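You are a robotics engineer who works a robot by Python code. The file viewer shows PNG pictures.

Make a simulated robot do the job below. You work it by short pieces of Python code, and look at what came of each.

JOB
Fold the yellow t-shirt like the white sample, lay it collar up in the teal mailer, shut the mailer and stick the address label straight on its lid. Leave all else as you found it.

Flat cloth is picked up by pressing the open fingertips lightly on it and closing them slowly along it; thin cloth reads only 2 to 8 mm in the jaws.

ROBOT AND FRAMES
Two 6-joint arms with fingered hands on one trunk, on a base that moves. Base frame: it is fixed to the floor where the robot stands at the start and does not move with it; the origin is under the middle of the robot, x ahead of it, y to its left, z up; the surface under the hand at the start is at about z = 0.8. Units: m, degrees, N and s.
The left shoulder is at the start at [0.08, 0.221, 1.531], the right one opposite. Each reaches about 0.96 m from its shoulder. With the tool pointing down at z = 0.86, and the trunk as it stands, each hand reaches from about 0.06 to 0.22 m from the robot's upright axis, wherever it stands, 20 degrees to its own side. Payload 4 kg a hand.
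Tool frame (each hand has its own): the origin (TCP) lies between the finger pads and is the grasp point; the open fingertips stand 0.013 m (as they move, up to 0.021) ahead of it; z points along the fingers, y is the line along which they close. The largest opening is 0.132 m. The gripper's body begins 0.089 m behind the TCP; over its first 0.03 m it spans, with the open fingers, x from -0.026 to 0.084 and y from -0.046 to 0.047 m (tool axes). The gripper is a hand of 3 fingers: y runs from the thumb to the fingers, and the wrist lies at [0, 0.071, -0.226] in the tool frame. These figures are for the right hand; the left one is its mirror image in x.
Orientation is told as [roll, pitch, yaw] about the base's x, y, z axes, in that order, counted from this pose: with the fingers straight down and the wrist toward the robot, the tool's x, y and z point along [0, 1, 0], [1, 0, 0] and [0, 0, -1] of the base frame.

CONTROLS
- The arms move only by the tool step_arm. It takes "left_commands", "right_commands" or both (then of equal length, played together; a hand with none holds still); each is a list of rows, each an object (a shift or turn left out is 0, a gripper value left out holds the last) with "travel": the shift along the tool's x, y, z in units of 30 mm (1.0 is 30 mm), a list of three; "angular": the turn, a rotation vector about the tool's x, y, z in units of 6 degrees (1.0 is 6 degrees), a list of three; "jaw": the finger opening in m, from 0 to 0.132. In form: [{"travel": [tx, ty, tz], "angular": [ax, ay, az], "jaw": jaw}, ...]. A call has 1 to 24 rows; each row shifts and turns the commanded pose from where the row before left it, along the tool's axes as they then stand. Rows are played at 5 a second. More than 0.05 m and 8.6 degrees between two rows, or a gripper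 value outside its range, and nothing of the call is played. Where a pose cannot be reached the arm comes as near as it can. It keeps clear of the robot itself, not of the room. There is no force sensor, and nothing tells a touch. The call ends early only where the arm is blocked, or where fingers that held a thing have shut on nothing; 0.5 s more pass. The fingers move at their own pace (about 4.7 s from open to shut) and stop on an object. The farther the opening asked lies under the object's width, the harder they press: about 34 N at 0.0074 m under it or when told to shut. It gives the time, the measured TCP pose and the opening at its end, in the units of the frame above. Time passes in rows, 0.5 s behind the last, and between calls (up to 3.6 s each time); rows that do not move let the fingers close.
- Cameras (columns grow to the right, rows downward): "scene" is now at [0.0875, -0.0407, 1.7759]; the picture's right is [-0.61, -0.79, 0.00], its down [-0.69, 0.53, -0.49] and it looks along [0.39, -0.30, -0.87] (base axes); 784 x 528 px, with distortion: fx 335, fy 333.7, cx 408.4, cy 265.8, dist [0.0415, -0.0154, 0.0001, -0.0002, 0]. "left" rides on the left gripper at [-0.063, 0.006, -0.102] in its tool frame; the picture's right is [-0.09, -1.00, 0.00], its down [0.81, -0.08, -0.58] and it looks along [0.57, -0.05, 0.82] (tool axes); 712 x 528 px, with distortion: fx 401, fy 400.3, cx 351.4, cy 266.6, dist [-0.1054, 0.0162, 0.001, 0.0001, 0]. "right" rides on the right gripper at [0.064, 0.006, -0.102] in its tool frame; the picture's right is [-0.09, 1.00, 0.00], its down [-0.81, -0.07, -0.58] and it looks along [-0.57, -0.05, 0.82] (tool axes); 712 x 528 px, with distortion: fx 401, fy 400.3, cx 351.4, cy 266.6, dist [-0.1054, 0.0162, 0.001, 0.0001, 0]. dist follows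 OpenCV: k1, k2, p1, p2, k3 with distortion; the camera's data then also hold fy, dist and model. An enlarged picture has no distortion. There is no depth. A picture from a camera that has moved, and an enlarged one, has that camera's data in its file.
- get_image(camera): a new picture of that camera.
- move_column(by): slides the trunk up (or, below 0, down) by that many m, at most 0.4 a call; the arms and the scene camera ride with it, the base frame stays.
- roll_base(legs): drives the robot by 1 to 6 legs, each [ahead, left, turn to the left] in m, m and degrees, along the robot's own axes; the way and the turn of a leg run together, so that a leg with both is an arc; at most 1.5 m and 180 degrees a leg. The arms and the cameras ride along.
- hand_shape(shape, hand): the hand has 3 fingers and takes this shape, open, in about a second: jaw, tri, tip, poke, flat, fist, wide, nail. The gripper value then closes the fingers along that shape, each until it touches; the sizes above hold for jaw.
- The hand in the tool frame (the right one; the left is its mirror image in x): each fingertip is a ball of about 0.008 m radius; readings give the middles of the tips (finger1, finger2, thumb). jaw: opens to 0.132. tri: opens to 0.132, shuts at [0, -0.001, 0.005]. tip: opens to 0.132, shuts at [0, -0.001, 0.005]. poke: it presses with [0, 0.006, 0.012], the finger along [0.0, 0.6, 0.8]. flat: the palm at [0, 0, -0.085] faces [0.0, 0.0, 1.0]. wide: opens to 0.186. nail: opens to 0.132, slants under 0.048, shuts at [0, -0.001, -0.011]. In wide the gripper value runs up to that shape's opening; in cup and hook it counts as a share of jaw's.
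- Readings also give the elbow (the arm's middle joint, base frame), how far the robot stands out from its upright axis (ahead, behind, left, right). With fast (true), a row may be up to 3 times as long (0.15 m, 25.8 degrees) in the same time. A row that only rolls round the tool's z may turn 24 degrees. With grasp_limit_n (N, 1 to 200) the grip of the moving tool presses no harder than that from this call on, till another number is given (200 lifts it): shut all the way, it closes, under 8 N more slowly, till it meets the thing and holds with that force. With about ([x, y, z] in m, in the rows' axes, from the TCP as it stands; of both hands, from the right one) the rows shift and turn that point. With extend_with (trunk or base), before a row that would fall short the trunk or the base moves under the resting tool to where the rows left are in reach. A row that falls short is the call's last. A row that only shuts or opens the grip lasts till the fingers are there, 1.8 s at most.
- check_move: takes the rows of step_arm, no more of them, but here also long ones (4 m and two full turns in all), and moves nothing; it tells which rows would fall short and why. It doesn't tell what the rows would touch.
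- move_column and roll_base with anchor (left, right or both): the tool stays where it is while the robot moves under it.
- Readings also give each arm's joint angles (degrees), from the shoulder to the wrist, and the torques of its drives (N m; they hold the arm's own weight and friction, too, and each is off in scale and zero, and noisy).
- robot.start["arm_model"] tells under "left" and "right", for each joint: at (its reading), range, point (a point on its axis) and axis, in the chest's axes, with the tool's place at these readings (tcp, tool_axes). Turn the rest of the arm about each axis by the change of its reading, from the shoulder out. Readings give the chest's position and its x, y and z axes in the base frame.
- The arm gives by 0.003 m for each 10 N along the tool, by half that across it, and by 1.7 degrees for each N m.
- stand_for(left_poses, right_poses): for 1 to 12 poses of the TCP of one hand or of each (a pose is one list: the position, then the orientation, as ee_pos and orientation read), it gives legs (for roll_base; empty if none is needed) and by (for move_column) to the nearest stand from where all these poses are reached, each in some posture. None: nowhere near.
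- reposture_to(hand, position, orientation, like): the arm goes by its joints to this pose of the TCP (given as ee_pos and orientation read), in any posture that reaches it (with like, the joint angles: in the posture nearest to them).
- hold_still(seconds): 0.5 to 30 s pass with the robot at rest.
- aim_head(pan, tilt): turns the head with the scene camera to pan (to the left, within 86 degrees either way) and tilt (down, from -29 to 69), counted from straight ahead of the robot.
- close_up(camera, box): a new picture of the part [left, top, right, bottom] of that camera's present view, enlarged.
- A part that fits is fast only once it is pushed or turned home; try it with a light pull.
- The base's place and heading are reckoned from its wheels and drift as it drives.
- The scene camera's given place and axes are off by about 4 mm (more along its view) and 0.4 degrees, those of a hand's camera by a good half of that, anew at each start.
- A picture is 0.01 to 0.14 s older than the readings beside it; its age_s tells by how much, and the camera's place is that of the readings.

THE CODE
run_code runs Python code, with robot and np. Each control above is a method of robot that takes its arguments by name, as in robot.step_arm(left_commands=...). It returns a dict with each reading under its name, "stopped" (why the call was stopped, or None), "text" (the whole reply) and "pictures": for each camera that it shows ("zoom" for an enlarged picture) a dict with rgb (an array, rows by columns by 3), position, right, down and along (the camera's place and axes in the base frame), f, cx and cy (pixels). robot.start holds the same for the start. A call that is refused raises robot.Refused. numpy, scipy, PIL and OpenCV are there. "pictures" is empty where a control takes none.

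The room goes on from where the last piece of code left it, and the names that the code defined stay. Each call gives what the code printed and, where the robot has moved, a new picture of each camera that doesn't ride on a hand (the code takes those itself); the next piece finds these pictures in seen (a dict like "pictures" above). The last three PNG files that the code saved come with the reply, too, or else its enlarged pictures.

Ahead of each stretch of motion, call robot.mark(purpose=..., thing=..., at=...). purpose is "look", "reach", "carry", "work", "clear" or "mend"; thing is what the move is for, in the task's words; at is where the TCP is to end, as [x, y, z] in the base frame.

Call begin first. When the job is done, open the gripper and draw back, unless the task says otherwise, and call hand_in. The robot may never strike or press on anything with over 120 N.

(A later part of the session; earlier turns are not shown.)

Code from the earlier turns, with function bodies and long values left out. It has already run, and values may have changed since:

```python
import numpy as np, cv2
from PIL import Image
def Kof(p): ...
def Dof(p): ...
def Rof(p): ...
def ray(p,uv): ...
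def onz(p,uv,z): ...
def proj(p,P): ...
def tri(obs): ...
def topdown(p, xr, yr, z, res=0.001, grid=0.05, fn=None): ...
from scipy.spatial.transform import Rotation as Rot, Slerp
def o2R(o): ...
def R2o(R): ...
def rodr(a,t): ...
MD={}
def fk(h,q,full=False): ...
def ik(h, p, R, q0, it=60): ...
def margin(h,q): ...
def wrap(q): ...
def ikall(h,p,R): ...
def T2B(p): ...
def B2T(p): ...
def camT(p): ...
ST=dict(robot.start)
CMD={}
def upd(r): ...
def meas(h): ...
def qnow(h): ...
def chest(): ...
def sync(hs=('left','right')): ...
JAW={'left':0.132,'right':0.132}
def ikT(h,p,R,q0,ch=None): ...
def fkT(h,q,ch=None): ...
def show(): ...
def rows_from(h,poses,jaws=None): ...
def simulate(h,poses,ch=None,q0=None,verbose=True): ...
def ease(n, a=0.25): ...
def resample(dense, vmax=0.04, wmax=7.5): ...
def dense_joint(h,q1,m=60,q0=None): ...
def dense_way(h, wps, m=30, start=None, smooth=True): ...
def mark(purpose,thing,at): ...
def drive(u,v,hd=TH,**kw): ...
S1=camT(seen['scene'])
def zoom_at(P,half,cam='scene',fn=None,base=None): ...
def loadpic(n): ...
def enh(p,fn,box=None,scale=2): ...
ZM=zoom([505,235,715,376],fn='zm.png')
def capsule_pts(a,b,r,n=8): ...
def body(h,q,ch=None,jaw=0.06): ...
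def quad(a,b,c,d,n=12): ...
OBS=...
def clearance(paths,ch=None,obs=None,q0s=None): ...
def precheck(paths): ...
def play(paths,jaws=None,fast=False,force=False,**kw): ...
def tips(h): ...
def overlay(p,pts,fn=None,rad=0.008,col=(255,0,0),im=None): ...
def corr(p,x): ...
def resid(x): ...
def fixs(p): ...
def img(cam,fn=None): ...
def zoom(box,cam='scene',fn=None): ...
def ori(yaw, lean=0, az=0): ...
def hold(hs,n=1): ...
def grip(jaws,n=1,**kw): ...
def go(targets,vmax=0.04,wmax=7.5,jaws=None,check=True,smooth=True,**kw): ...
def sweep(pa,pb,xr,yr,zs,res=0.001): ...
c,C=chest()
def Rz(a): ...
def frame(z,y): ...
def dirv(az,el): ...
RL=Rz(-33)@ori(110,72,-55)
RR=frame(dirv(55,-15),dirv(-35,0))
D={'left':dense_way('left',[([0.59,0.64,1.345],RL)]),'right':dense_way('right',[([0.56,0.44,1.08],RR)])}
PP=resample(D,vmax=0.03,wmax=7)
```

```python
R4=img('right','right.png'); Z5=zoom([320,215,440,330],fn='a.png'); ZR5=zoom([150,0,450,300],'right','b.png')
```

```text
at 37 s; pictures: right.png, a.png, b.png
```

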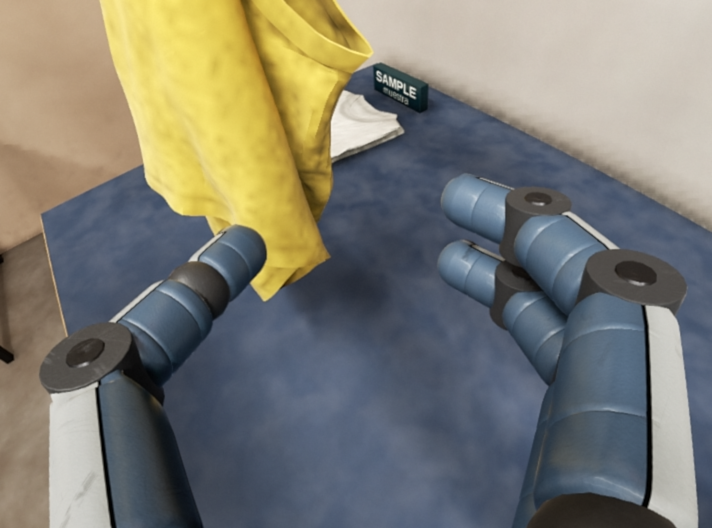

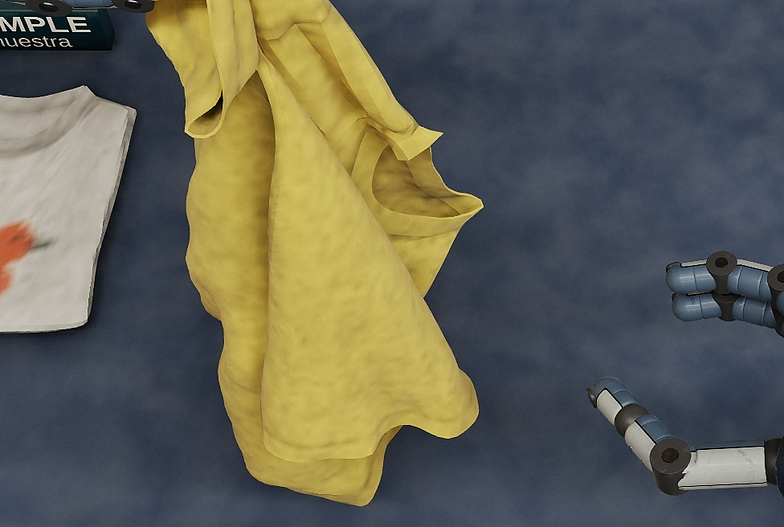

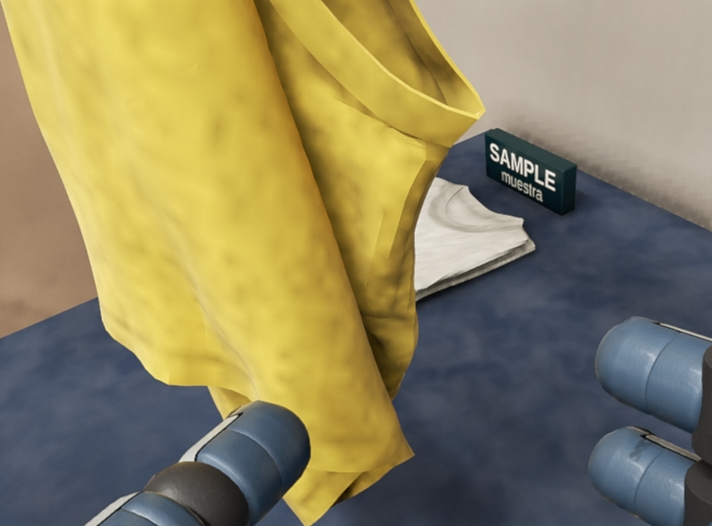

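```python
def epi(pa,uva,pb,curve):
    # best match of point uva along polyline 'curve' in pb
    C=np.array(curve,float);t=np.linspace(0,len(C)-1,200)
    cand=np.stack([np.interp(t,np.arange(len(C)),C[:,k]) for k in range(2)],1)
    best=min(((np.linalg.norm(tri([(pa,uva),(pb,c)])[1][1]),i) for i,c in enumerate(cand)))
    return tri([(pa,uva),(pb,cand[best[1]])])[0],cand[best[1]].round(),best[0]
for nm,obs in (('tip2',[(Z5,(483,207)),(ZR5,(485,113))]),('base',[(Z5,(460,229)),(ZR5,(448,148))]),('hem',[(Z5,(478,415)),(ZR5,(413,456))])):
    X,res=tri(obs); print(nm,np.round(X,4),res)
seam=[(448,148),(430,185),(417,215),(414,250),(415,300),(417,350),(405,385),(392,402)]
for uv in((450,248),(440,270),(425,298)): print(uv,epi(Z5,uv,ZR5,seam))
cone=[(256,0),(275,60),(300,150),(330,230),(360,320),(392,402),(413,456)]
for uv in((360,195),(390,243),(420,292),(450,355)): print('cone',uv,epi(Z5,uv,ZR5,cone))
band=[(290,0),(340,45),(400,85),(450,110),(478,118)]
for uv in((385,207),(420,215),(455,215)): print('band',uv,epi(Z5,uv,ZR5,band))
```

```text
tip2 [0.6402 0.5278 1.0877] [array([ 0.3, -0.8]), array([-1.3,  1.1])]
base [0.6343 0.5403 1.0757] [array([ 0.5, -1.5]), array([-2.1,  1.9])]
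hem [0.5905 0.534  0.9567] [array([ -1.5, -16.9]), array([-14.6,  18.2])]
(450, 248) (array([0.62960629, 0.54636715, 1.0621142 ]), array([427., 191.]), np.float64(0.14142135623730953))
(440, 270) (array([0.6260456 , 0.5525291 , 1.04462332]), array([415., 236.]), np.float64(0.0))
(425, 298) (array([0.62761347, 0.56285667, 1.01029875]), array([415., 302.]), np.float64(0.14142135623730953))
cone (360, 195) (array([0.61512054, 0.5911915 , 1.11838699]), array([256.,   0.]), np.float64(35.37711124441904))
cone (390, 243) (array([0.59909735, 0.57318415, 1.11675473]), array([258.,   5.]), np.float64(0.0))
cone (420, 292) (array([0.59642335, 0.56064203, 1.07208599]), array([312., 183.]), np.float64(0.28284271247461906))
cone (450, 355) (array([0.59993623, 0.54837843, 0.99344388]), array([384., 383.]), np.float64(0.14142135623730953))
band (385, 207) (array([0.64089364, 0.58051496, 1.08539569]), array([389.,  77.]), np.float64(0.14142135623730953))
band (420, 215) (array([0.6328591 , 0.56114346, 1.09019434]), array([398.,  84.]), np.float64(0.14142135623730953))
band (455, 215) (array([0.63356937, 0.54267192, 1.08922637]), array([435., 102.]), np.float64(0.14142135623730953))
at 37 s; pictures: none, as the robot has not moved
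```

```python
for P in ([0.635,0.565,1.04],[0.66,0.60,1.04]):
  for az in (60,70,80):
    s=''
    for el in (-30,-15,0,15):
        for roll in (-20,0,20):
            R=frame(dirv(az,el),dirv(az-90,roll))
            q,e=ikT('right',np.array(P),R,qnow('right'))
            s+=' %4d'%(margin('right',q) if e<1e-3 else -99)
        s+=' |'
    print(az,s)
```

```text
60    25   20   16 |   25   23   23 |   20   22   27 |    9   17   26 |
70    15   10    8 |   14   12   13 |    9   12   16 |  -99    7   15 |
80     5    2    1 |    4    3    5 |    0    3    8 |  -99  -99  -99 |
60    29   24   20 |   29   27   27 |   23   26   31 |  -99   19   29 |
70    19   14   12 |   18   17   18 |   12   15   20 |  -99  -99   19 |
80     9    6    5 |    8    8   10 |  -99    8   12 |  -99  -99  -99 |
at 37 s; pictures: none, as the robot has not moved
```

```python
RR=frame(dirv(70,-5),dirv(-20,0))
mark('reach','yellow t-shirt',[0.636,0.567,1.042])
r=go({'right':[([0.615,0.485,1.05],RR),([0.634,0.527,1.042],RR)]},vmax=0.03,jaws={'right':0.028}); show()
R4=img('right','right.png'); Z5=zoom_at([0.62,0.56,1.05],0.09,fn='a.png')
```

```text
right n 5 margin 2.6 ikerr 0.0000 qend [  -2.   14.   63.   82. -107.  -12.] maxdq 13.6
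clear obs 0.001 @2  self 0.268 @4
left [0.5898 0.6408 1.3452] [-38.2  66.5  51.3] gap 0.0 q [ 20.   18.2 107.  123.4 -99.5 117.9] err [-0.2  0.8  0.2]
right [0.6341 0.5268 1.0429] [ 85.1   0.1 -20. ] gap 0.0273 q [  -1.5   13.4   63.9   82.1 -107.1  -11.3] err [ 0.1 -0.2  0.9]
t 38.6 chest [0.095 0.499 1.531] stopped None
at 39 s; pictures: scene, right.png, a.png
```

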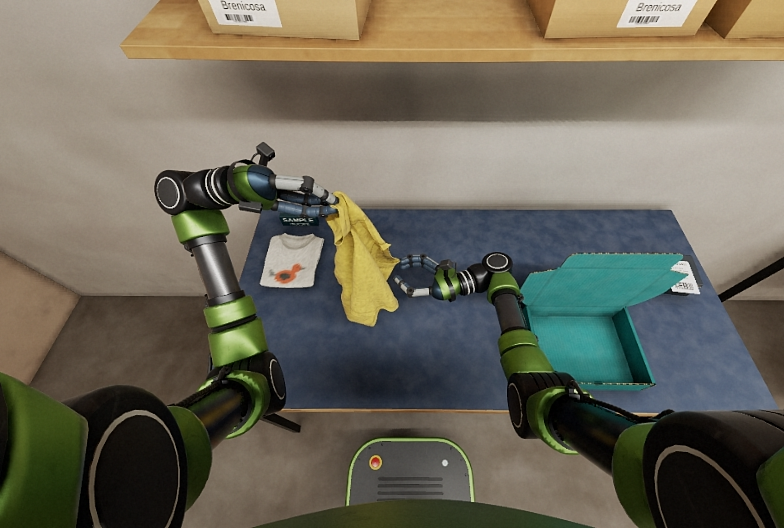

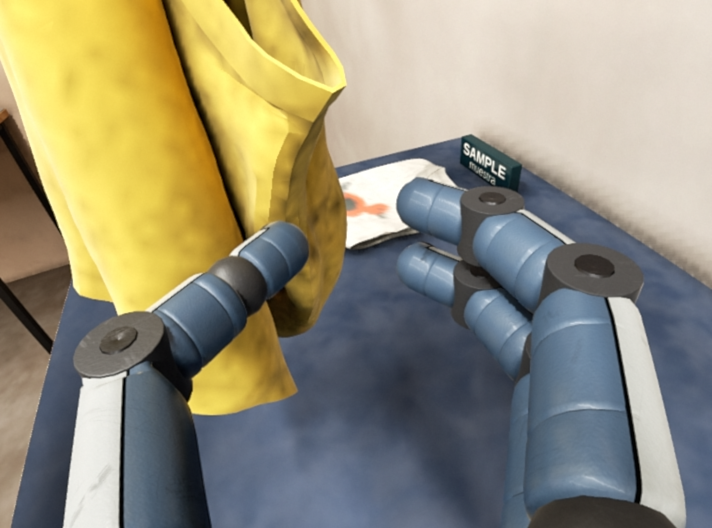

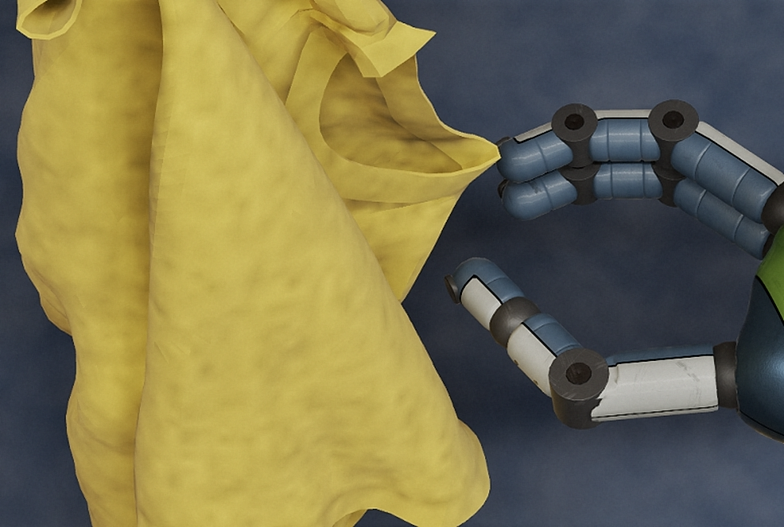

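```python
Sx=img('scene')
a=S1['rgb'][270:330,510:545].astype(float);b=Sx['rgb'][270:330,510:545].astype(float)
ZMx=zoom([505,235,715,376]); Image.fromarray(np.r_[ZM['rgb'][:330],ZMx['rgb'][:330]]).save('a.png')
def onv(p,uv,v):
    d=ray(p,uv)[0];return p['position']+d*(v-p['position'][1])/d[1]
for uv in((345,210),(325,140),(275,190),(215,170),(235,220)):
    print(uv,[np.round(onv(R4,uv,v),3) for v in(0.555,0.575,0.6)])
print(np.round(tips('right'),3))
print(tri([(Z5,(499,153)),(R4,(345,84))]),tri([(Z5,(464,192)),(R4,(312,122))]))
q=qnow('right');B=body('right',q);d=np.linalg.norm(B[0][:,None]-OBS[None],axis=2)-B[1][:,None];i,j=np.unravel_index(d.argmin(),d.shape);print(d.min(),i,B[0][i],OBS[j])
```

```text
(345, 210) [array([0.643, 0.555, 1.036]), array([0.649, 0.575, 1.023]), array([0.656, 0.6  , 1.007])]
(325, 140) [array([0.639, 0.555, 1.064]), array([0.644, 0.575, 1.056]), array([0.651, 0.6  , 1.045])]
(275, 190) [array([0.62 , 0.555, 1.051]), array([0.622, 0.575, 1.041]), array([0.624, 0.6  , 1.028])]
(215, 170) [array([0.603, 0.555, 1.063]), array([0.602, 0.575, 1.055]), array([0.601, 0.6  , 1.044])]
(235, 220) [array([0.604, 0.555, 1.044]), array([0.604, 0.575, 1.033]), array([0.603, 0.6  , 1.018])]
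[[0.657 0.525 1.054]
 [0.656 0.523 1.03 ]
 [0.614 0.538 1.043]]
(array([0.63916583, 0.52907245, 1.08744639]), [array([ 0.1, -0.4]), array([-0.5,  0.4])]) (array([0.63198646, 0.54083751, 1.07557391]), [array([ 0., -2.]), array([-1.7,  1.6])])
0.03818710953451671 7 [0.62057408 0.29168    1.06325628] [0.62388826 0.19888906 1.05533829]
at 39 s; pictures: a.png
```

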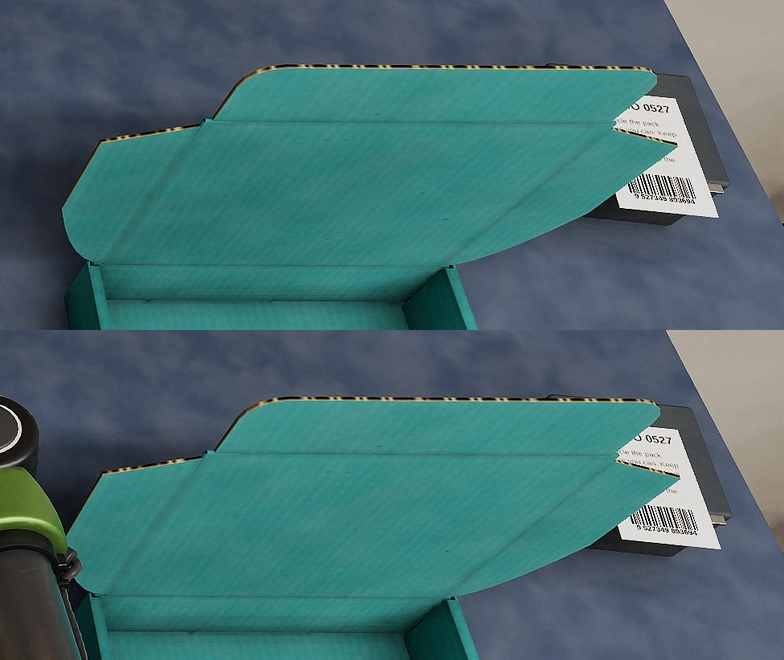

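```python
def clearance(paths,ch=None,obs=None,q0s=None,verbose=True):
    obs=OBS if obs is None else obs
    n=max(len(v) for v in paths.values());Q={}
    for h in('left','right'):
        if h in paths:
            qs=simulate(h,paths[h],ch,q0=(q0s or {}).get(h),verbose=verbose)[2]; Q[h]=list(qs)+[qs[-1]]*(n-len(qs))
        else: Q[h]=[(q0s or {}).get(h,qnow(h))]*n
    do=[];ds=[]
    for i in range(n):
        B={h:body(h,Q[h][i],ch,JAW[h]) for h in Q}
        do.append(min((np.linalg.norm(B[h][0][:,None]-obs[None],axis=2)-B[h][1][:,None]).min() for h in paths))
        ds.append((np.linalg.norm(B['left'][0][:,None]-B['right'][0][None],axis=2)-B['left'][1][:,None]-B['right'][1][None]).min())
    if verbose: print('clear obs %.3f @%d  self %.3f @%d'%(min(do),np.argmin(do),min(ds),np.argmin(ds)))
    return dict(obs=min(do),self=min(ds),q={h:Q[h][-1] for h in Q})
def plan(targets,vmax=0.04,wmax=7.5,smooth=True,starts=None):
    return resample({h:dense_way(h,w,smooth=smooth,start=(starts or {}).get(h)) for h,w in targets.items()},vmax,wmax)
def run(PP,jaws=None,minobs=0.015,minself=0.01,**kw):
    c=clearance(PP)
    if c['obs']<minobs or c['self']<minself: raise RuntimeError('too close')
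    return play(PP,jaws=jaws,**kw)
def go(targets,vmax=0.04,wmax=7.5,jaws=None,smooth=True,**kw):
    return run(plan(targets,vmax,wmax,smooth),jaws,**kw)
r=go({'right':[([0.636,0.566,1.042],None)]},vmax=0.015,jaws={'right':0.034}); show()
R4=img('right','right.png'); Z5=zoom_at([0.62,0.56,1.05],0.09,fn='a.png')
```

```text
right n 4 margin 9.0 ikerr 0.0000 qend [  -6.   15.   61.   83. -102.  -12.] maxdq 1.4
clear obs 0.046 @0  self 0.244 @3
left [0.5902 0.6406 1.3452] [-38.2  66.4  51.3] gap 0.0 q [ 20.   18.2 107.  123.3 -99.5 117.9] err [0.2 0.6 0.2]
right [0.6371 0.5651 1.0427] [ 85.    0.1 -20.1] gap 0.0336 q [  -6.3   14.4   62.6   83.2 -102.3  -11. ] err [ 1.1 -0.9  0.7]
t 40.0 chest [0.095 0.499 1.531] stopped None
at 41 s; pictures: scene, right.png, a.png
```

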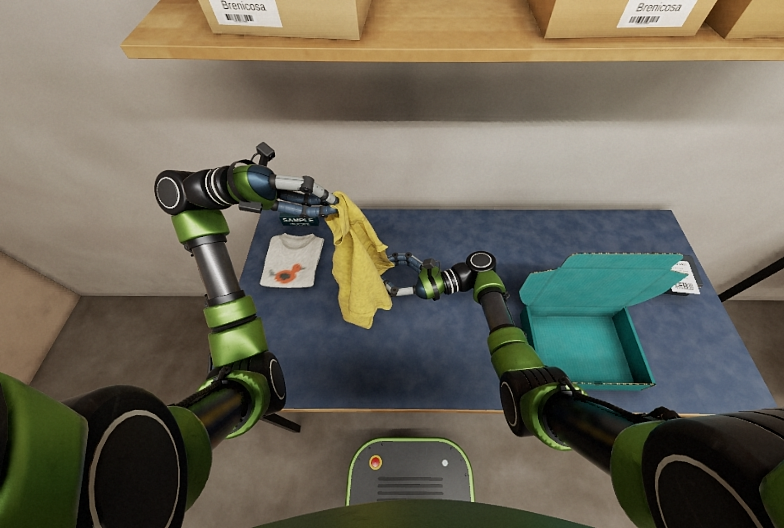

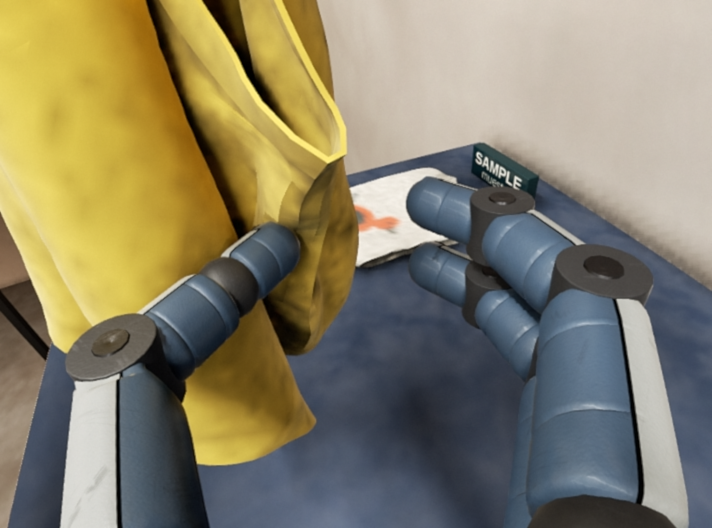

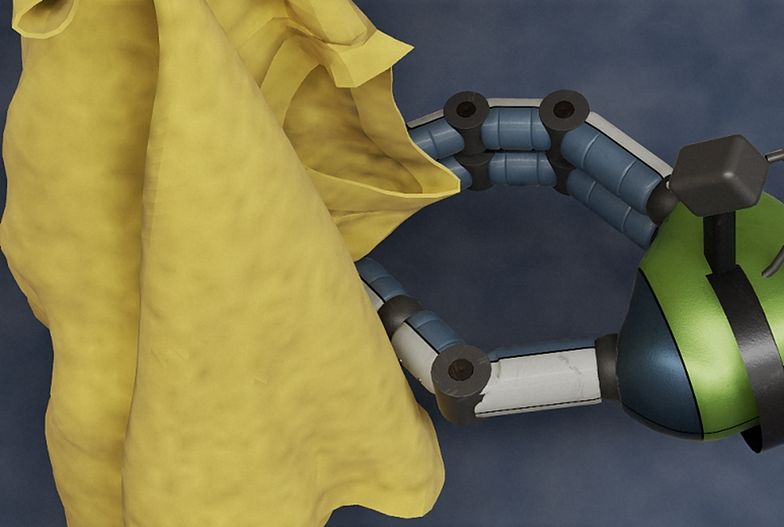

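```python
ZR5=zoom([200,110,440,360],'right','b.png')
print(tri([(Z5,(460,186)),(R4,(341,157))]),tri([(Z5,(412,216)),(R4,(316,180))]))
seam=[(316,180),(305,205),(302,240),(302,290),(305,330)]
for uv in((390,236),(362,258)): print(uv,epi(Z5,uv,R4,seam))
print(np.round(tips('right'),3))
for uv in((357,230),(345,180)):
    print(uv,[np.round(onv(R4,uv,v),3) for v in(0.58,0.6,0.62)])
```

```text
(array([0.63075929, 0.54219996, 1.08097171]), [array([ 0. , -1.7]), array([-2.1,  2. ])]) (array([0.62794567, 0.55873904, 1.0683006 ]), [array([-0.4, -4.6]), array([-4.4,  4.5])])
(390, 236) (array([0.62599673, 0.56665933, 1.05557969]), array([304., 215.]), np.float64(0.0))
(362, 258) (array([0.62571492, 0.5771271 , 1.04121511]), array([302., 238.]), np.float64(0.14142135623730953))
[[0.662 0.561 1.054]
 [0.662 0.56  1.031]
 [0.614 0.577 1.043]]
(357, 230) [array([0.645, 0.58 , 1.036]), array([0.651, 0.6  , 1.021]), array([0.658, 0.62 , 1.007])]
(345, 180) [array([0.643, 0.58 , 1.056]), array([0.649, 0.6  , 1.045]), array([0.655, 0.62 , 1.034])]
at 41 s; pictures: b.png
```

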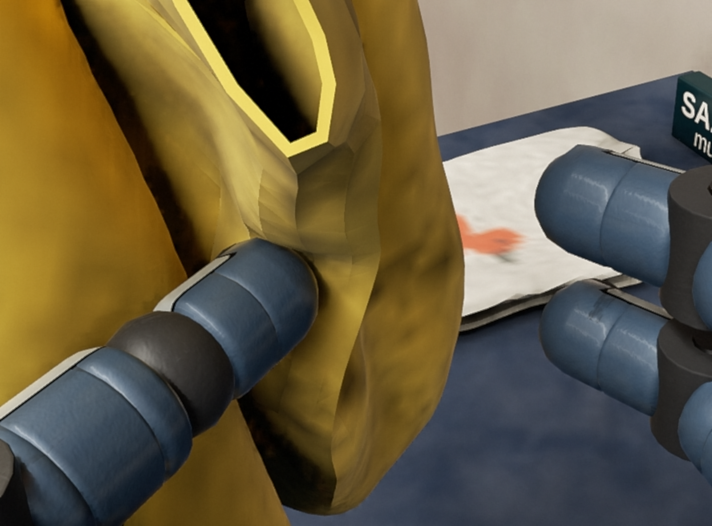

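```python
RR=frame(dirv(76,-5),dirv(-14,0))
r=go({'right':[([0.628,0.567,1.047],frame(dirv(73,-5),dirv(-17,0))),([0.629,0.588,1.05],RR)]},vmax=0.012); show()
R4=img('right','right.png'); Z5=zoom_at([0.62,0.58,1.05],0.09,fn='a.png'); ZR5=zoom([200,110,440,360],'right','b.png')
```

```text
right n 4 margin 9.2 ikerr 0.0000 qend [  -9.   18.   58.   82. -106.  -12.] maxdq 2.0
clear obs 0.077 @0  self 0.226 @3
left [0.5901 0.6406 1.3453] [-38.2  66.4  51.3] gap 0.0 q [ 20.   18.2 107.1 123.4 -99.5 117.9] err [0.1 0.6 0.3]
right [0.6294 0.5872 1.0505] [ 84.8   0.3 -14.2] gap 0.0336 q [  -8.7   17.5   59.6   82.3 -105.6  -11.1] err [ 0.4 -0.8  0.5]
t 42.4 chest [0.095 0.499 1.531] stopped None
at 43 s; pictures: scene, right.png, a.png, b.png
```

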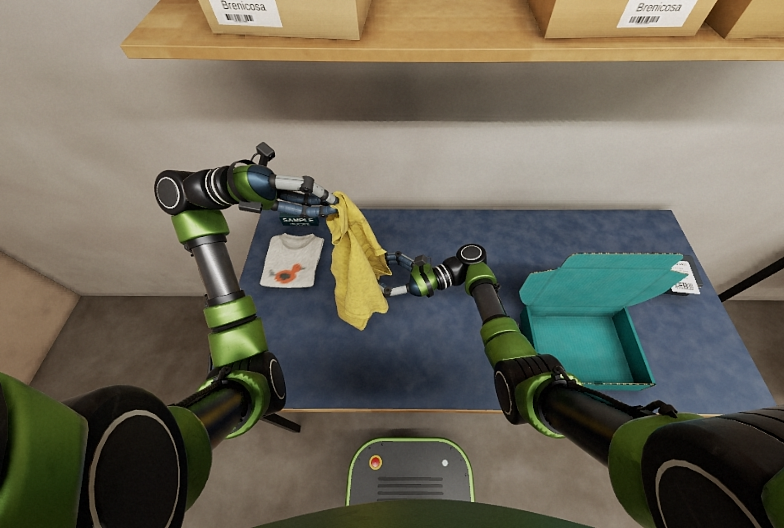

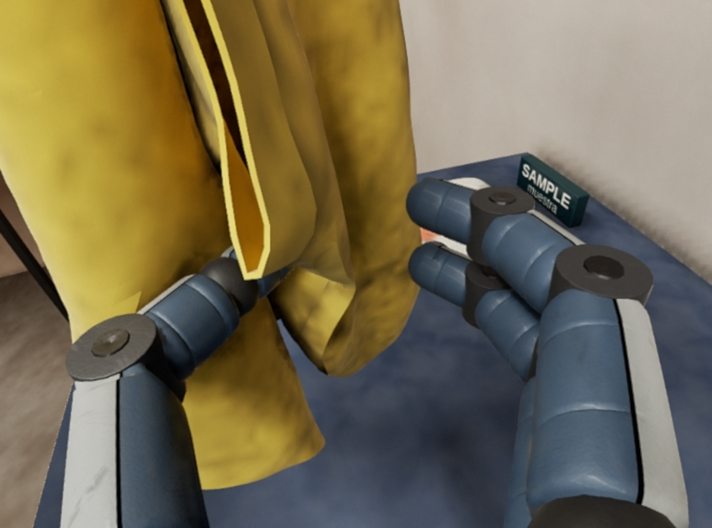

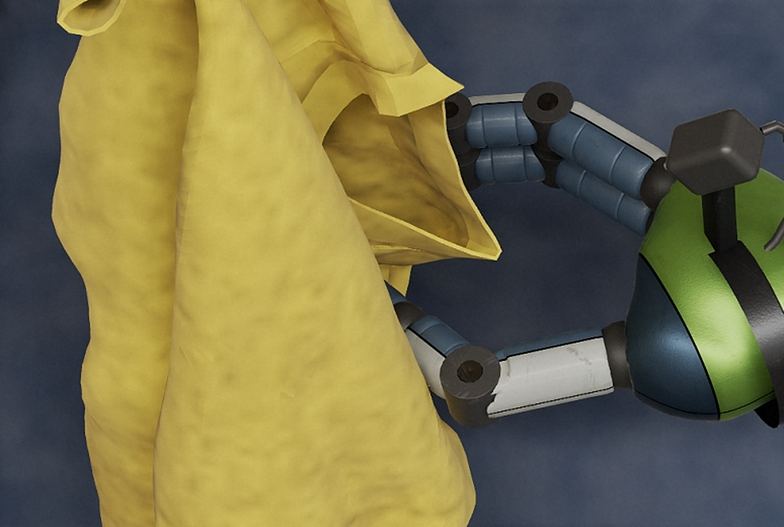

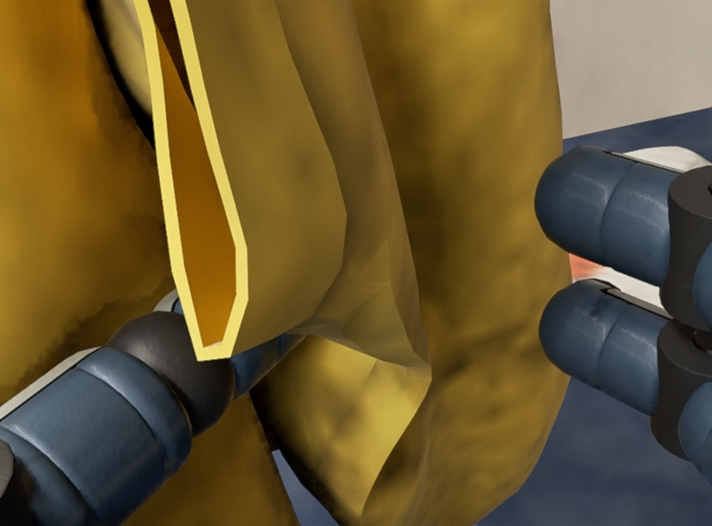

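```python
p,R=CMD['right']
pl=[(p-R[:,1]*0.008*t,R) for t in (0.25,0.5,0.75,1,1,1,1)]
r=play({'right':pl},jaws={'right':0.0},grasp_limit_n=15); show(); print(ST['right_fingertips'])
R4=img('right','right.png'); Z5=zoom_at([0.62,0.58,1.05],0.09,fn='a.png')
```

```text
left [0.5902 0.6406 1.3452] [-38.2  66.4  51.3] gap 0.0 q [ 20.   18.2 107.  123.4 -99.5 117.9] err [0.2 0.6 0.2]
right [0.6222 0.5889 1.0507] [ 84.8   0.3 -14.2] gap 0.0 q [  -9.1   16.1   61.7   82.6 -105.3  -10.3] err [ 1.  -1.   0.7]
t 45.4 chest [0.095 0.499 1.531] stopped None
[[0.0124, 0.0065, 0.0071], [-0.0123, 0.0051, 0.006], [0.0005, -0.0069, 0.005]]
at 46 s; pictures: scene, right.png, a.png
```

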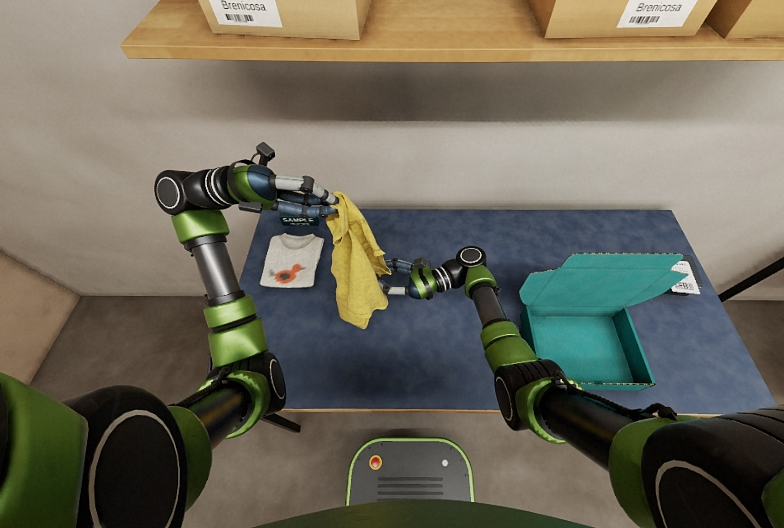

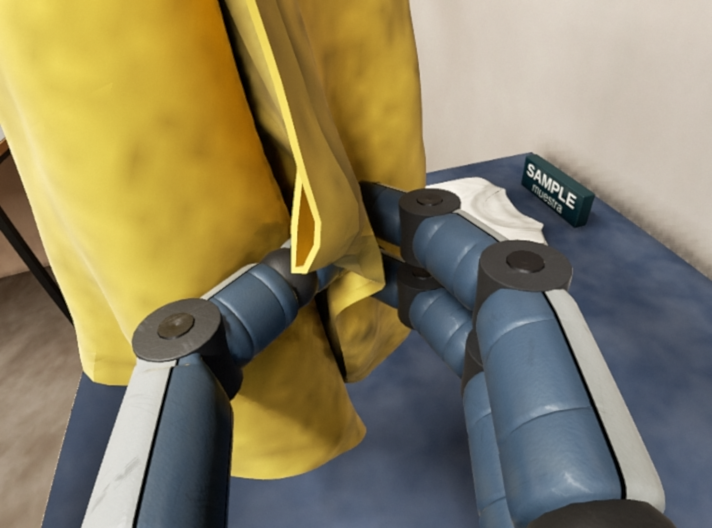

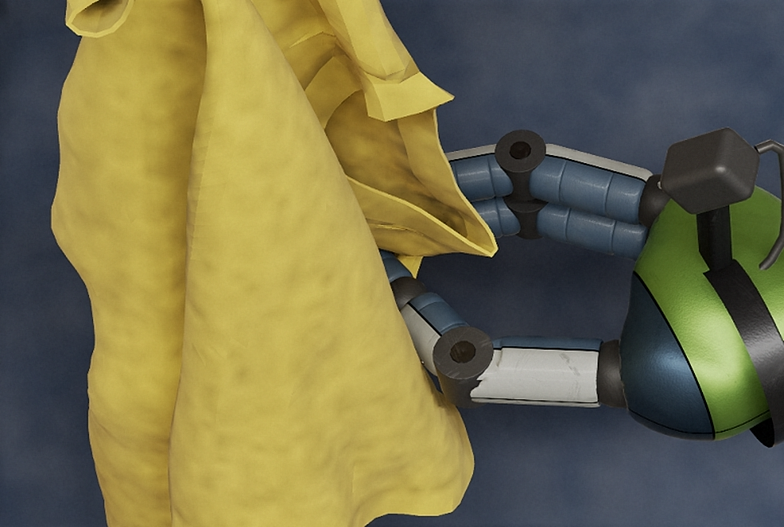

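```python
def fwd(az,el,roll=0):
    z=dirv(az,el); y=dirv(az,el+90); return frame(z,y)@Rz(roll)
RHl,RHr=fwd(-20,-25),fwd(20,-25)
T={'left':[([0.62,0.68,1.33],Slerp([0,1],Rot.from_matrix([CMD['left'][1],RHl]))(0.5).as_matrix()),([0.66,0.72,1.28],RHl)],
   'right':[([0.65,0.50,1.13],Slerp([0,1],Rot.from_matrix([CMD['right'][1],RHr]))(0.5).as_matrix()),([0.66,0.44,1.28],RHr)]}
PP=plan(T,vmax=0.03,wmax=7)
print(np.round([np.linalg.norm(a[0]-b[0]) for a,b in zip(PP['left'],PP['right'])],3))
clearance(PP); precheck(PP)
```

```text
[0.3   0.299 0.297 0.295 0.292 0.289 0.285 0.282 0.279 0.276 0.273 0.271
 0.268 0.266 0.264 0.262 0.261 0.261 0.263 0.266 0.27  0.274 0.277 0.28 ]
left n 24 margin -33.2 ikerr 0.0000 qend [  10.   12.  135.   15. -125.  -19.] maxdq 12.2
right n 24 margin -6.8 ikerr 0.0000 qend [ -17.   13.  134.    1. -122.   -2.] maxdq 4.9
clear obs 0.095 @2  self 0.171 @21
CHECK: left hand would fall short: row 6, 7, 8, 9, 10, 11, 12, 13, 14, 15, 16, 17, 18, 19, 20, 21, 22, 23 (row 6: joint 5 at its end (1 is at the shoulder); short by 0.005 m and 4.0 degrees; the last pose is in reach with the trunk moved by 0.05 m; with extend_with the robot looks for a place from which the rows are in reach)
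right hand would fall short: row 19, 20, 22 (row 19: joint 5 at its end (1 is at the shoulder); short by 0.01 m and 2.0 degrees; the last pose is in reach with the trunk moved by 0.05 m; with extend_with the robot looks for a place from which the rows are in reach)
left fingertips at the last pose, as now bent (base frame): [[0.883, 0.395, 1.281], [0.9, 0.413, 1.281], [0.887,
at 46 s; pictures: scene
```

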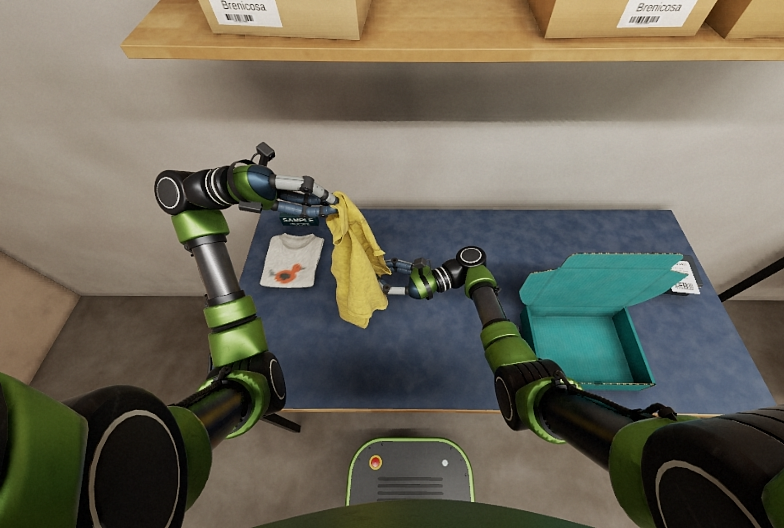

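```python
def dense_hyb(h,ways,R1,m=60,start=None,q0=None,ch=None,seed=None):
    # position along waypoints, wrist joints interpolated linearly
    start=start or CMD[h]
    L=dense_way(h,[(w,None) for w in ways],m=max(2,m//len(ways)),start=start)
    q0=ikT(h,*start,qnow(h) if q0 is None else q0,ch)[0]
    if seed is None:
        q=q0.copy();sl=Slerp([0,1],Rot.from_matrix([start[1],R1]))
        for (p,_),t in list(zip(L,np.linspace(0,1,len(L))))[::3]+[(L[-1],1.)]: q,e=ikT(h,p,sl(t).as_matrix(),q,ch)
    else: q,e=ikT(h,L[-1][0],R1,seed,ch)
    q1=q;out=[];qa=q0[:3].copy()
    for (p,_),t in zip(L,np.linspace(0,1,len(L))):
        qw=q0[3:]+(q1[3:]-q0[3:])*t
        c,C=ch or chest();pt=C.T@(p-c)
        for k in range(30):
            pp,RR_,pts,axs=fk(h,np.r_[qa,qw],True);e=pt-pp
            if np.linalg.norm(e)<1e-6:break
            J=np.cross(axs[:3],pp-pts[:3]).T;qa=qa+np.degrees(np.linalg.solve(J.T@J+1e-6*np.eye(3),J.T@e))
        out.append((p,C@RR_))
    return out
RHl,RHr=fwd(-25,-3),fwd(20,-5)
D={'left':dense_hyb('left',[[0.64,0.68,1.32],[0.69,0.72,1.28]],RHl),'right':dense_hyb('right',[[0.66,0.50,1.13],[0.69,0.44,1.28]],RHr)}
PP=resample(D,vmax=0.03,wmax=8)
print(np.round([np.linalg.norm(a[0]-b[0]) for a,b in zip(PP['left'],PP['right'])],3))
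print(np.round([a[1][:,2] for a in PP['left'][::3]],2))
clearance(PP); print(precheck(PP))
```

```text
[0.3   0.299 0.297 0.295 0.292 0.288 0.285 0.281 0.277 0.274 0.27  0.267
 0.264 0.262 0.26  0.258 0.257 0.257 0.257 0.259 0.262 0.266 0.27  0.274
 0.278 0.28 ]
[[ 0.07 -0.94 -0.32]
 [ 0.27 -0.89 -0.37]
 [ 0.55 -0.75 -0.37]
 [ 0.77 -0.56 -0.31]
 [ 0.89 -0.41 -0.2 ]
 [ 0.94 -0.33 -0.09]
 [ 0.95 -0.32 -0.02]
 [ 0.93 -0.37 -0.01]
 [ 0.91 -0.41 -0.04]]
left n 26 margin 12.9 ikerr 0.0000 qend [ 16.   3. 130.  29. -93. -29.] maxdq 7.3
right n 26 margin 9.8 ikerr 0.0000 qend [-15.   2. 132.   3. -89.  -3.] maxdq 4.4
clear obs 0.095 @3  self 0.177 @14
True
at 46 s; pictures: scene
```

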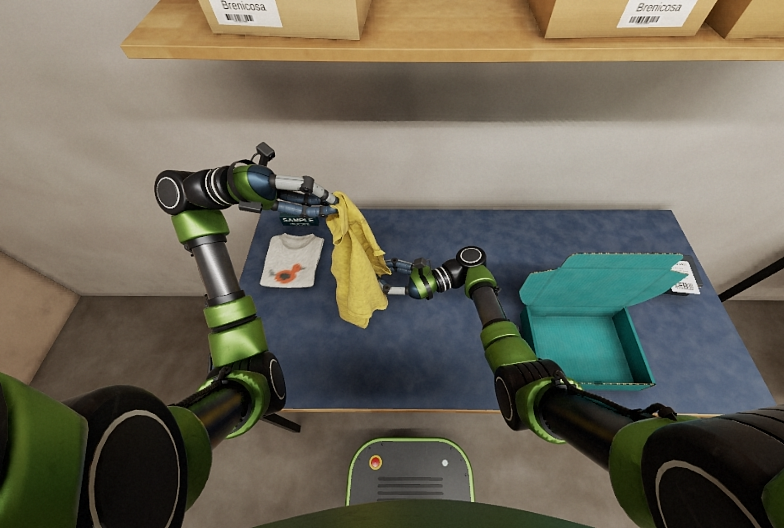

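```python
mark('carry','yellow t-shirt',[0.69,0.44,1.28])
r=run(PP); show(); print(ST['left_fingertips'],ST['right_fingertips'])
L4=img('left','left.png'); R4=img('right','right.png'); Z5=zoom_at([0.68,0.58,1.1],0.25,fn='a.png')
```

```text
left n 26 margin 12.9 ikerr 0.0000 qend [ 16.   3. 130.  29. -93. -29.] maxdq 7.3
right n 26 margin 9.8 ikerr 0.0000 qend [-15.   2. 132.   3. -89.  -3.] maxdq 4.4
clear obs 0.095 @3  self 0.177 @14
left [0.6901 0.7202 1.2801] [  1.1 -86.8 -26. ] gap 0.0 q [ 16.3   2.5 130.6  28.8 -93.9 -29. ] err [0.1 0.2 0.1]
right [0.6912 0.4387 1.28  ] [  5.  -84.8  14.9] gap 0.0 q [-15.2   2.4 132.3   3.5 -89.9  -2.9] err [ 1.2 -1.3  0. ]
t 52.3 chest [0.094 0.499 1.531] stopped None
[[-0.0114, 0.0018, 0.0041], [0.0124, 0.0027, 0.0057], [-0.0005, -0.0067, 0.0023]] [[0.0124, 0.0065, 0.0071], [-0.0119, 0.0044, 0.0058], [0.0005, -0.0069, 0.005]]
at 53 s; pictures: scene, left.png, right.png, a.png
```

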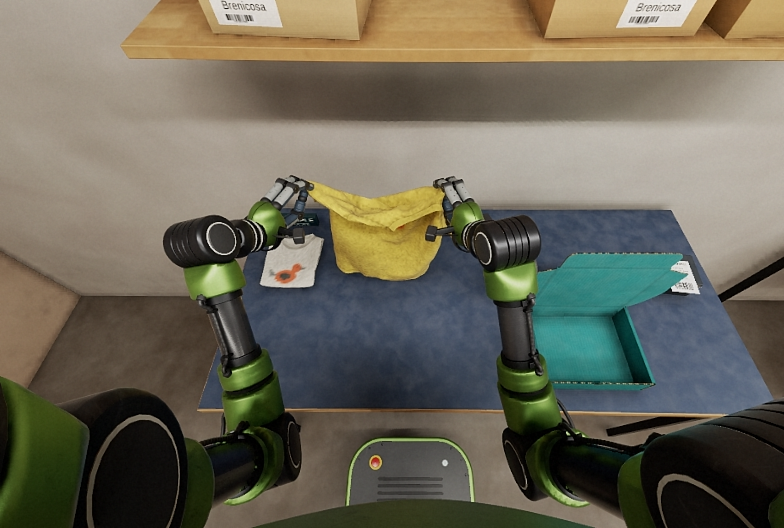

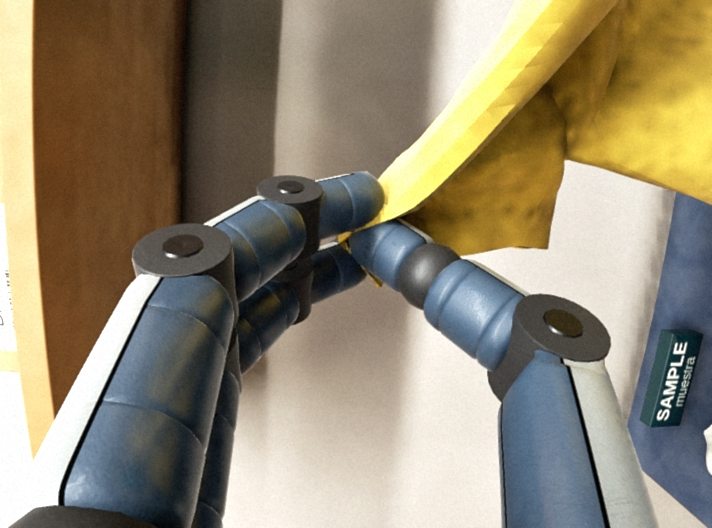

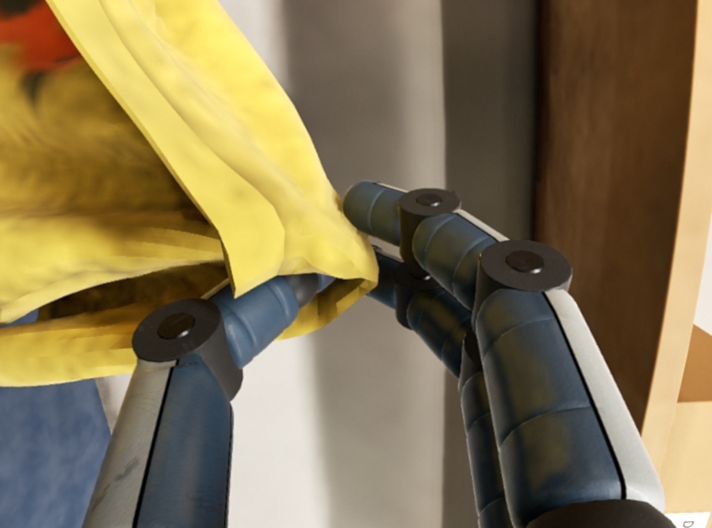

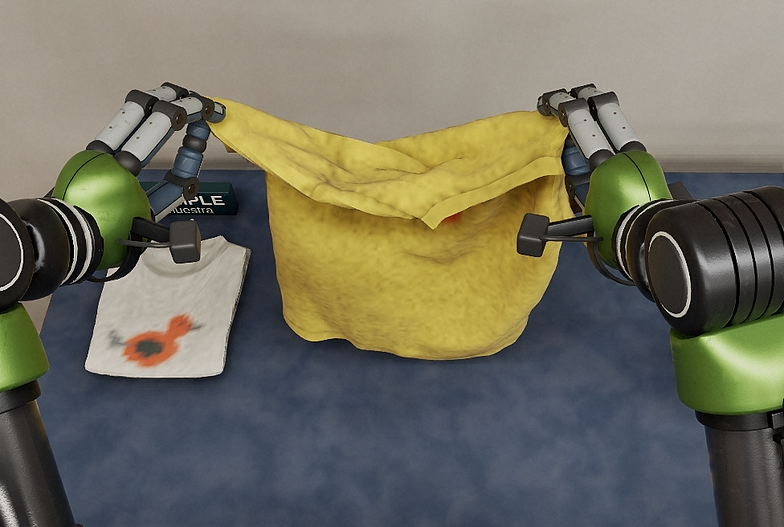

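```python
def onu(p,uv,u):
    d=ray(p,uv)[0];return p['position']+d*(u-p['position'][0])/d[0]
for uv in((285,322),(430,360),(525,335)): print(np.round(onu(Z5,uv,0.70),3))
T={'left':[([0.85,0.725,1.23],fwd(-25,-3)),([0.87,0.727,1.17],fwd(-25,-8)),([0.68,0.727,0.99],fwd(-25,-35)),([0.55,0.727,0.87],fwd(-25,-52)),([0.50,0.727,0.828],fwd(-25,-60))],
   'right':[([0.85,0.435,1.26],fwd(15,-3)),([0.87,0.435,1.20],fwd(12,-8)),([0.665,0.435,1.01],fwd(8,-35)),([0.525,0.435,0.88],fwd(5,-52)),([0.47,0.435,0.83],fwd(5,-60))]}
PP=plan(T,vmax=0.035,wmax=7); clearance(PP); print(precheck(PP))
```

```text
[0.7   0.712 0.96 ]
[0.7   0.559 0.878]
[0.7   0.451 0.935]
left n 27 margin 19.0 ikerr 0.0000 qend [  6. -13.  92.  -5. -88. -30.] maxdq 7.4
right n 27 margin 16.9 ikerr 0.0000 qend [-31. -12.  92.   5. -89.  26.] maxdq 6.5
clear obs 0.108 @4  self 0.141 @26
True
at 54 s; pictures: scene
```

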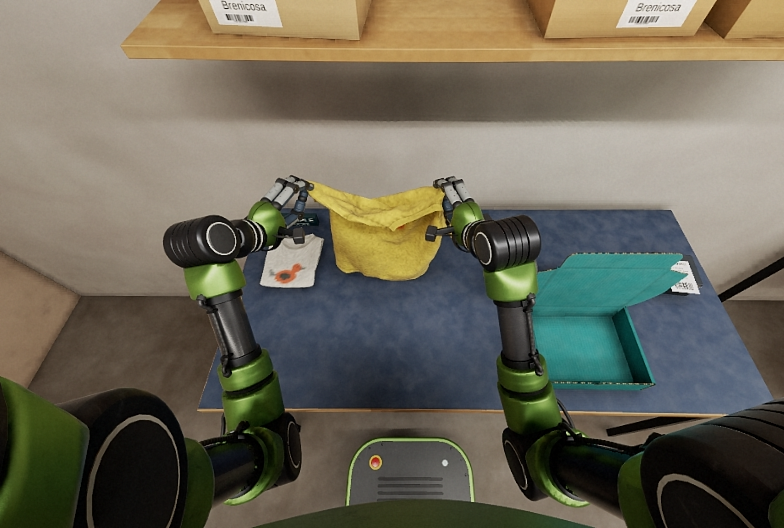

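```python
T={'left':[([0.84,0.722,1.22],fwd(-25,-3)),([0.87,0.722,1.15],fwd(-25,-8)),([0.69,0.722,0.985],fwd(-25,-35)),([0.56,0.722,0.875],fwd(-25,-52))],
   'right':[([0.84,0.435,1.27],fwd(15,-3)),([0.87,0.435,1.20],fwd(12,-8)),([0.665,0.435,1.01],fwd(8,-35)),([0.525,0.435,0.885],fwd(5,-52))]}
mark('carry','yellow t-shirt',[0.525,0.435,0.885])
r=go(T,vmax=0.036,wmax=7); show()
L4=img('left','left.png'); R4=img('right','right.png'); Z5=zoom_at([0.66,0.55,0.82],0.28,fn='a.png')
```

```text
left n 24 margin 19.2 ikerr 0.0000 qend [  7.  -9.  96.  -1. -88. -32.] maxdq 7.6
right n 24 margin 17.0 ikerr 0.0000 qend [-29. -10.  99.   1. -90.  24.] maxdq 6.1
clear obs 0.106 @4  self 0.143 @23
left [0.5596 0.7234 0.8756] [  0.2 -37.8 -25. ] gap 0.0 q [  6.7  -9.4  96.2  -1.3 -88.5 -31.7] err [-0.4  1.4  0.6]
right [0.525  0.4346 0.8851] [ -0.  -37.6   5. ] gap 0.0 q [-28.8 -10.6  98.9   0.9 -90.4  24. ] err [ 0.  -0.4  0.1]
t 58.8 chest [0.093 0.499 1.531] stopped None
at 59 s; pictures: scene, left.png, right.png, a.png
```

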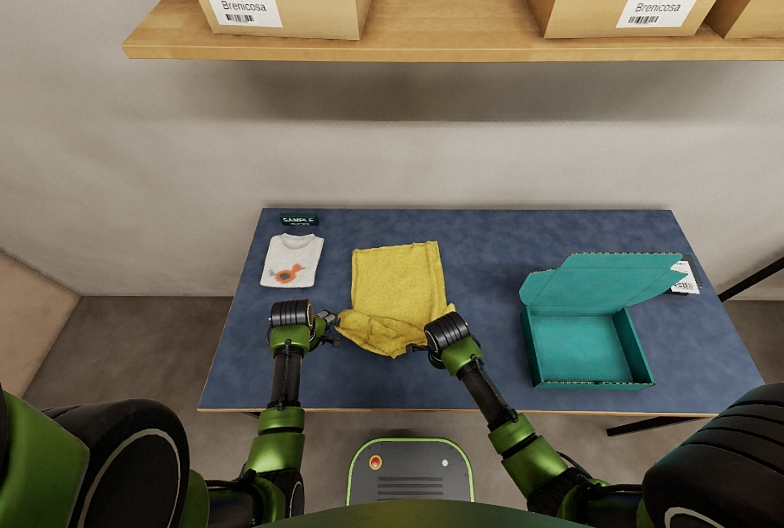

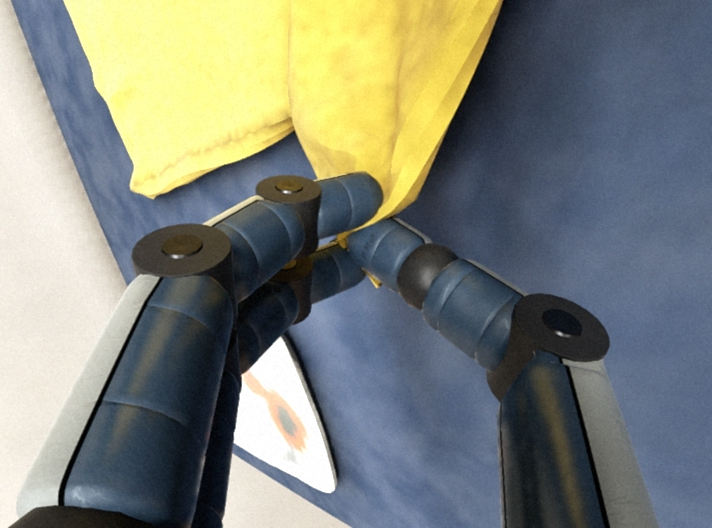

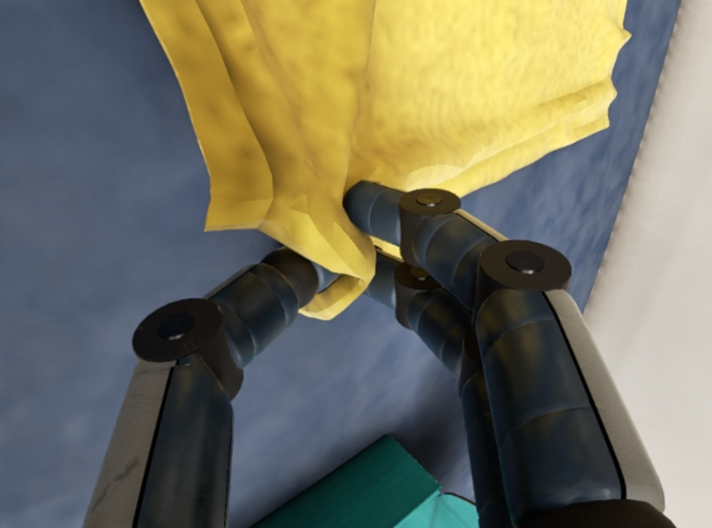

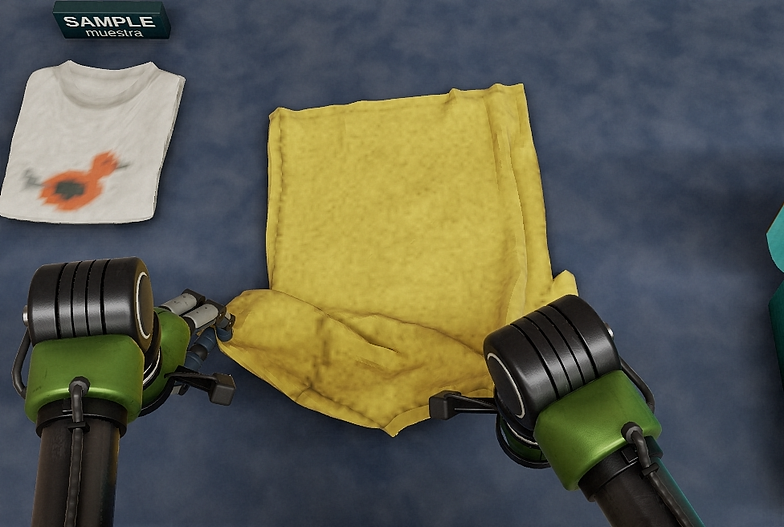

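```python
T={'left':[([0.52,0.727,0.848],fwd(-25,-58)),([0.485,0.727,0.830],fwd(-25,-62))],
   'right':[([0.475,0.435,0.852],fwd(5,-58)),([0.435,0.435,0.830],fwd(5,-62))]}
mark('carry','yellow t-shirt',[0.435,0.435,0.83])
r=go(T,vmax=0.02,wmax=5); show()
def topmap(fn='top.png',xr=(0.33,0.95),yr=(0.22,0.85),z=0.806,res=0.0007,grid=0.05):
    b=img('scene'); uv=proj(b,[[x,y,z] for x in xr for y in yr]); lo=np.maximum(uv.min(0)-2,0);hi=np.minimum(uv.max(0)+2,[784,528])
    p=zoom([lo[0],lo[1],hi[0],hi[1]]); topdown(p,xr,yr,z,res,grid,fn); return p
Z6=topmap(); R4=img('right','right.png'); L4=img('left','left.png')
```

```text
left n 7 margin 24.4 ikerr 0.0000 qend [  5. -14.  94.  -6. -91. -30.] maxdq 1.0
right n 7 margin 24.4 ikerr 0.0000 qend [-34. -15.  95.   6. -90.  29.] maxdq 1.1
clear obs 0.231 @0  self 0.141 @6
left [0.4849 0.7281 0.8304] [  0.2 -27.9 -25. ] gap 0.0 q [  5.3 -14.2  94.5  -6.2 -90.6 -29.8] err [-0.1  1.1  0.4]
right [0.4351 0.4348 0.8307] [  0.4 -27.8   4.6] gap 0.0 q [-34.5 -15.4  95.6   6.3 -90.5  29.3] err [ 0.1 -0.2  0.7]
t 61.1 chest [0.092 0.498 1.531] stopped None
at 61 s; pictures: scene, top.png, right.png, left.png
```

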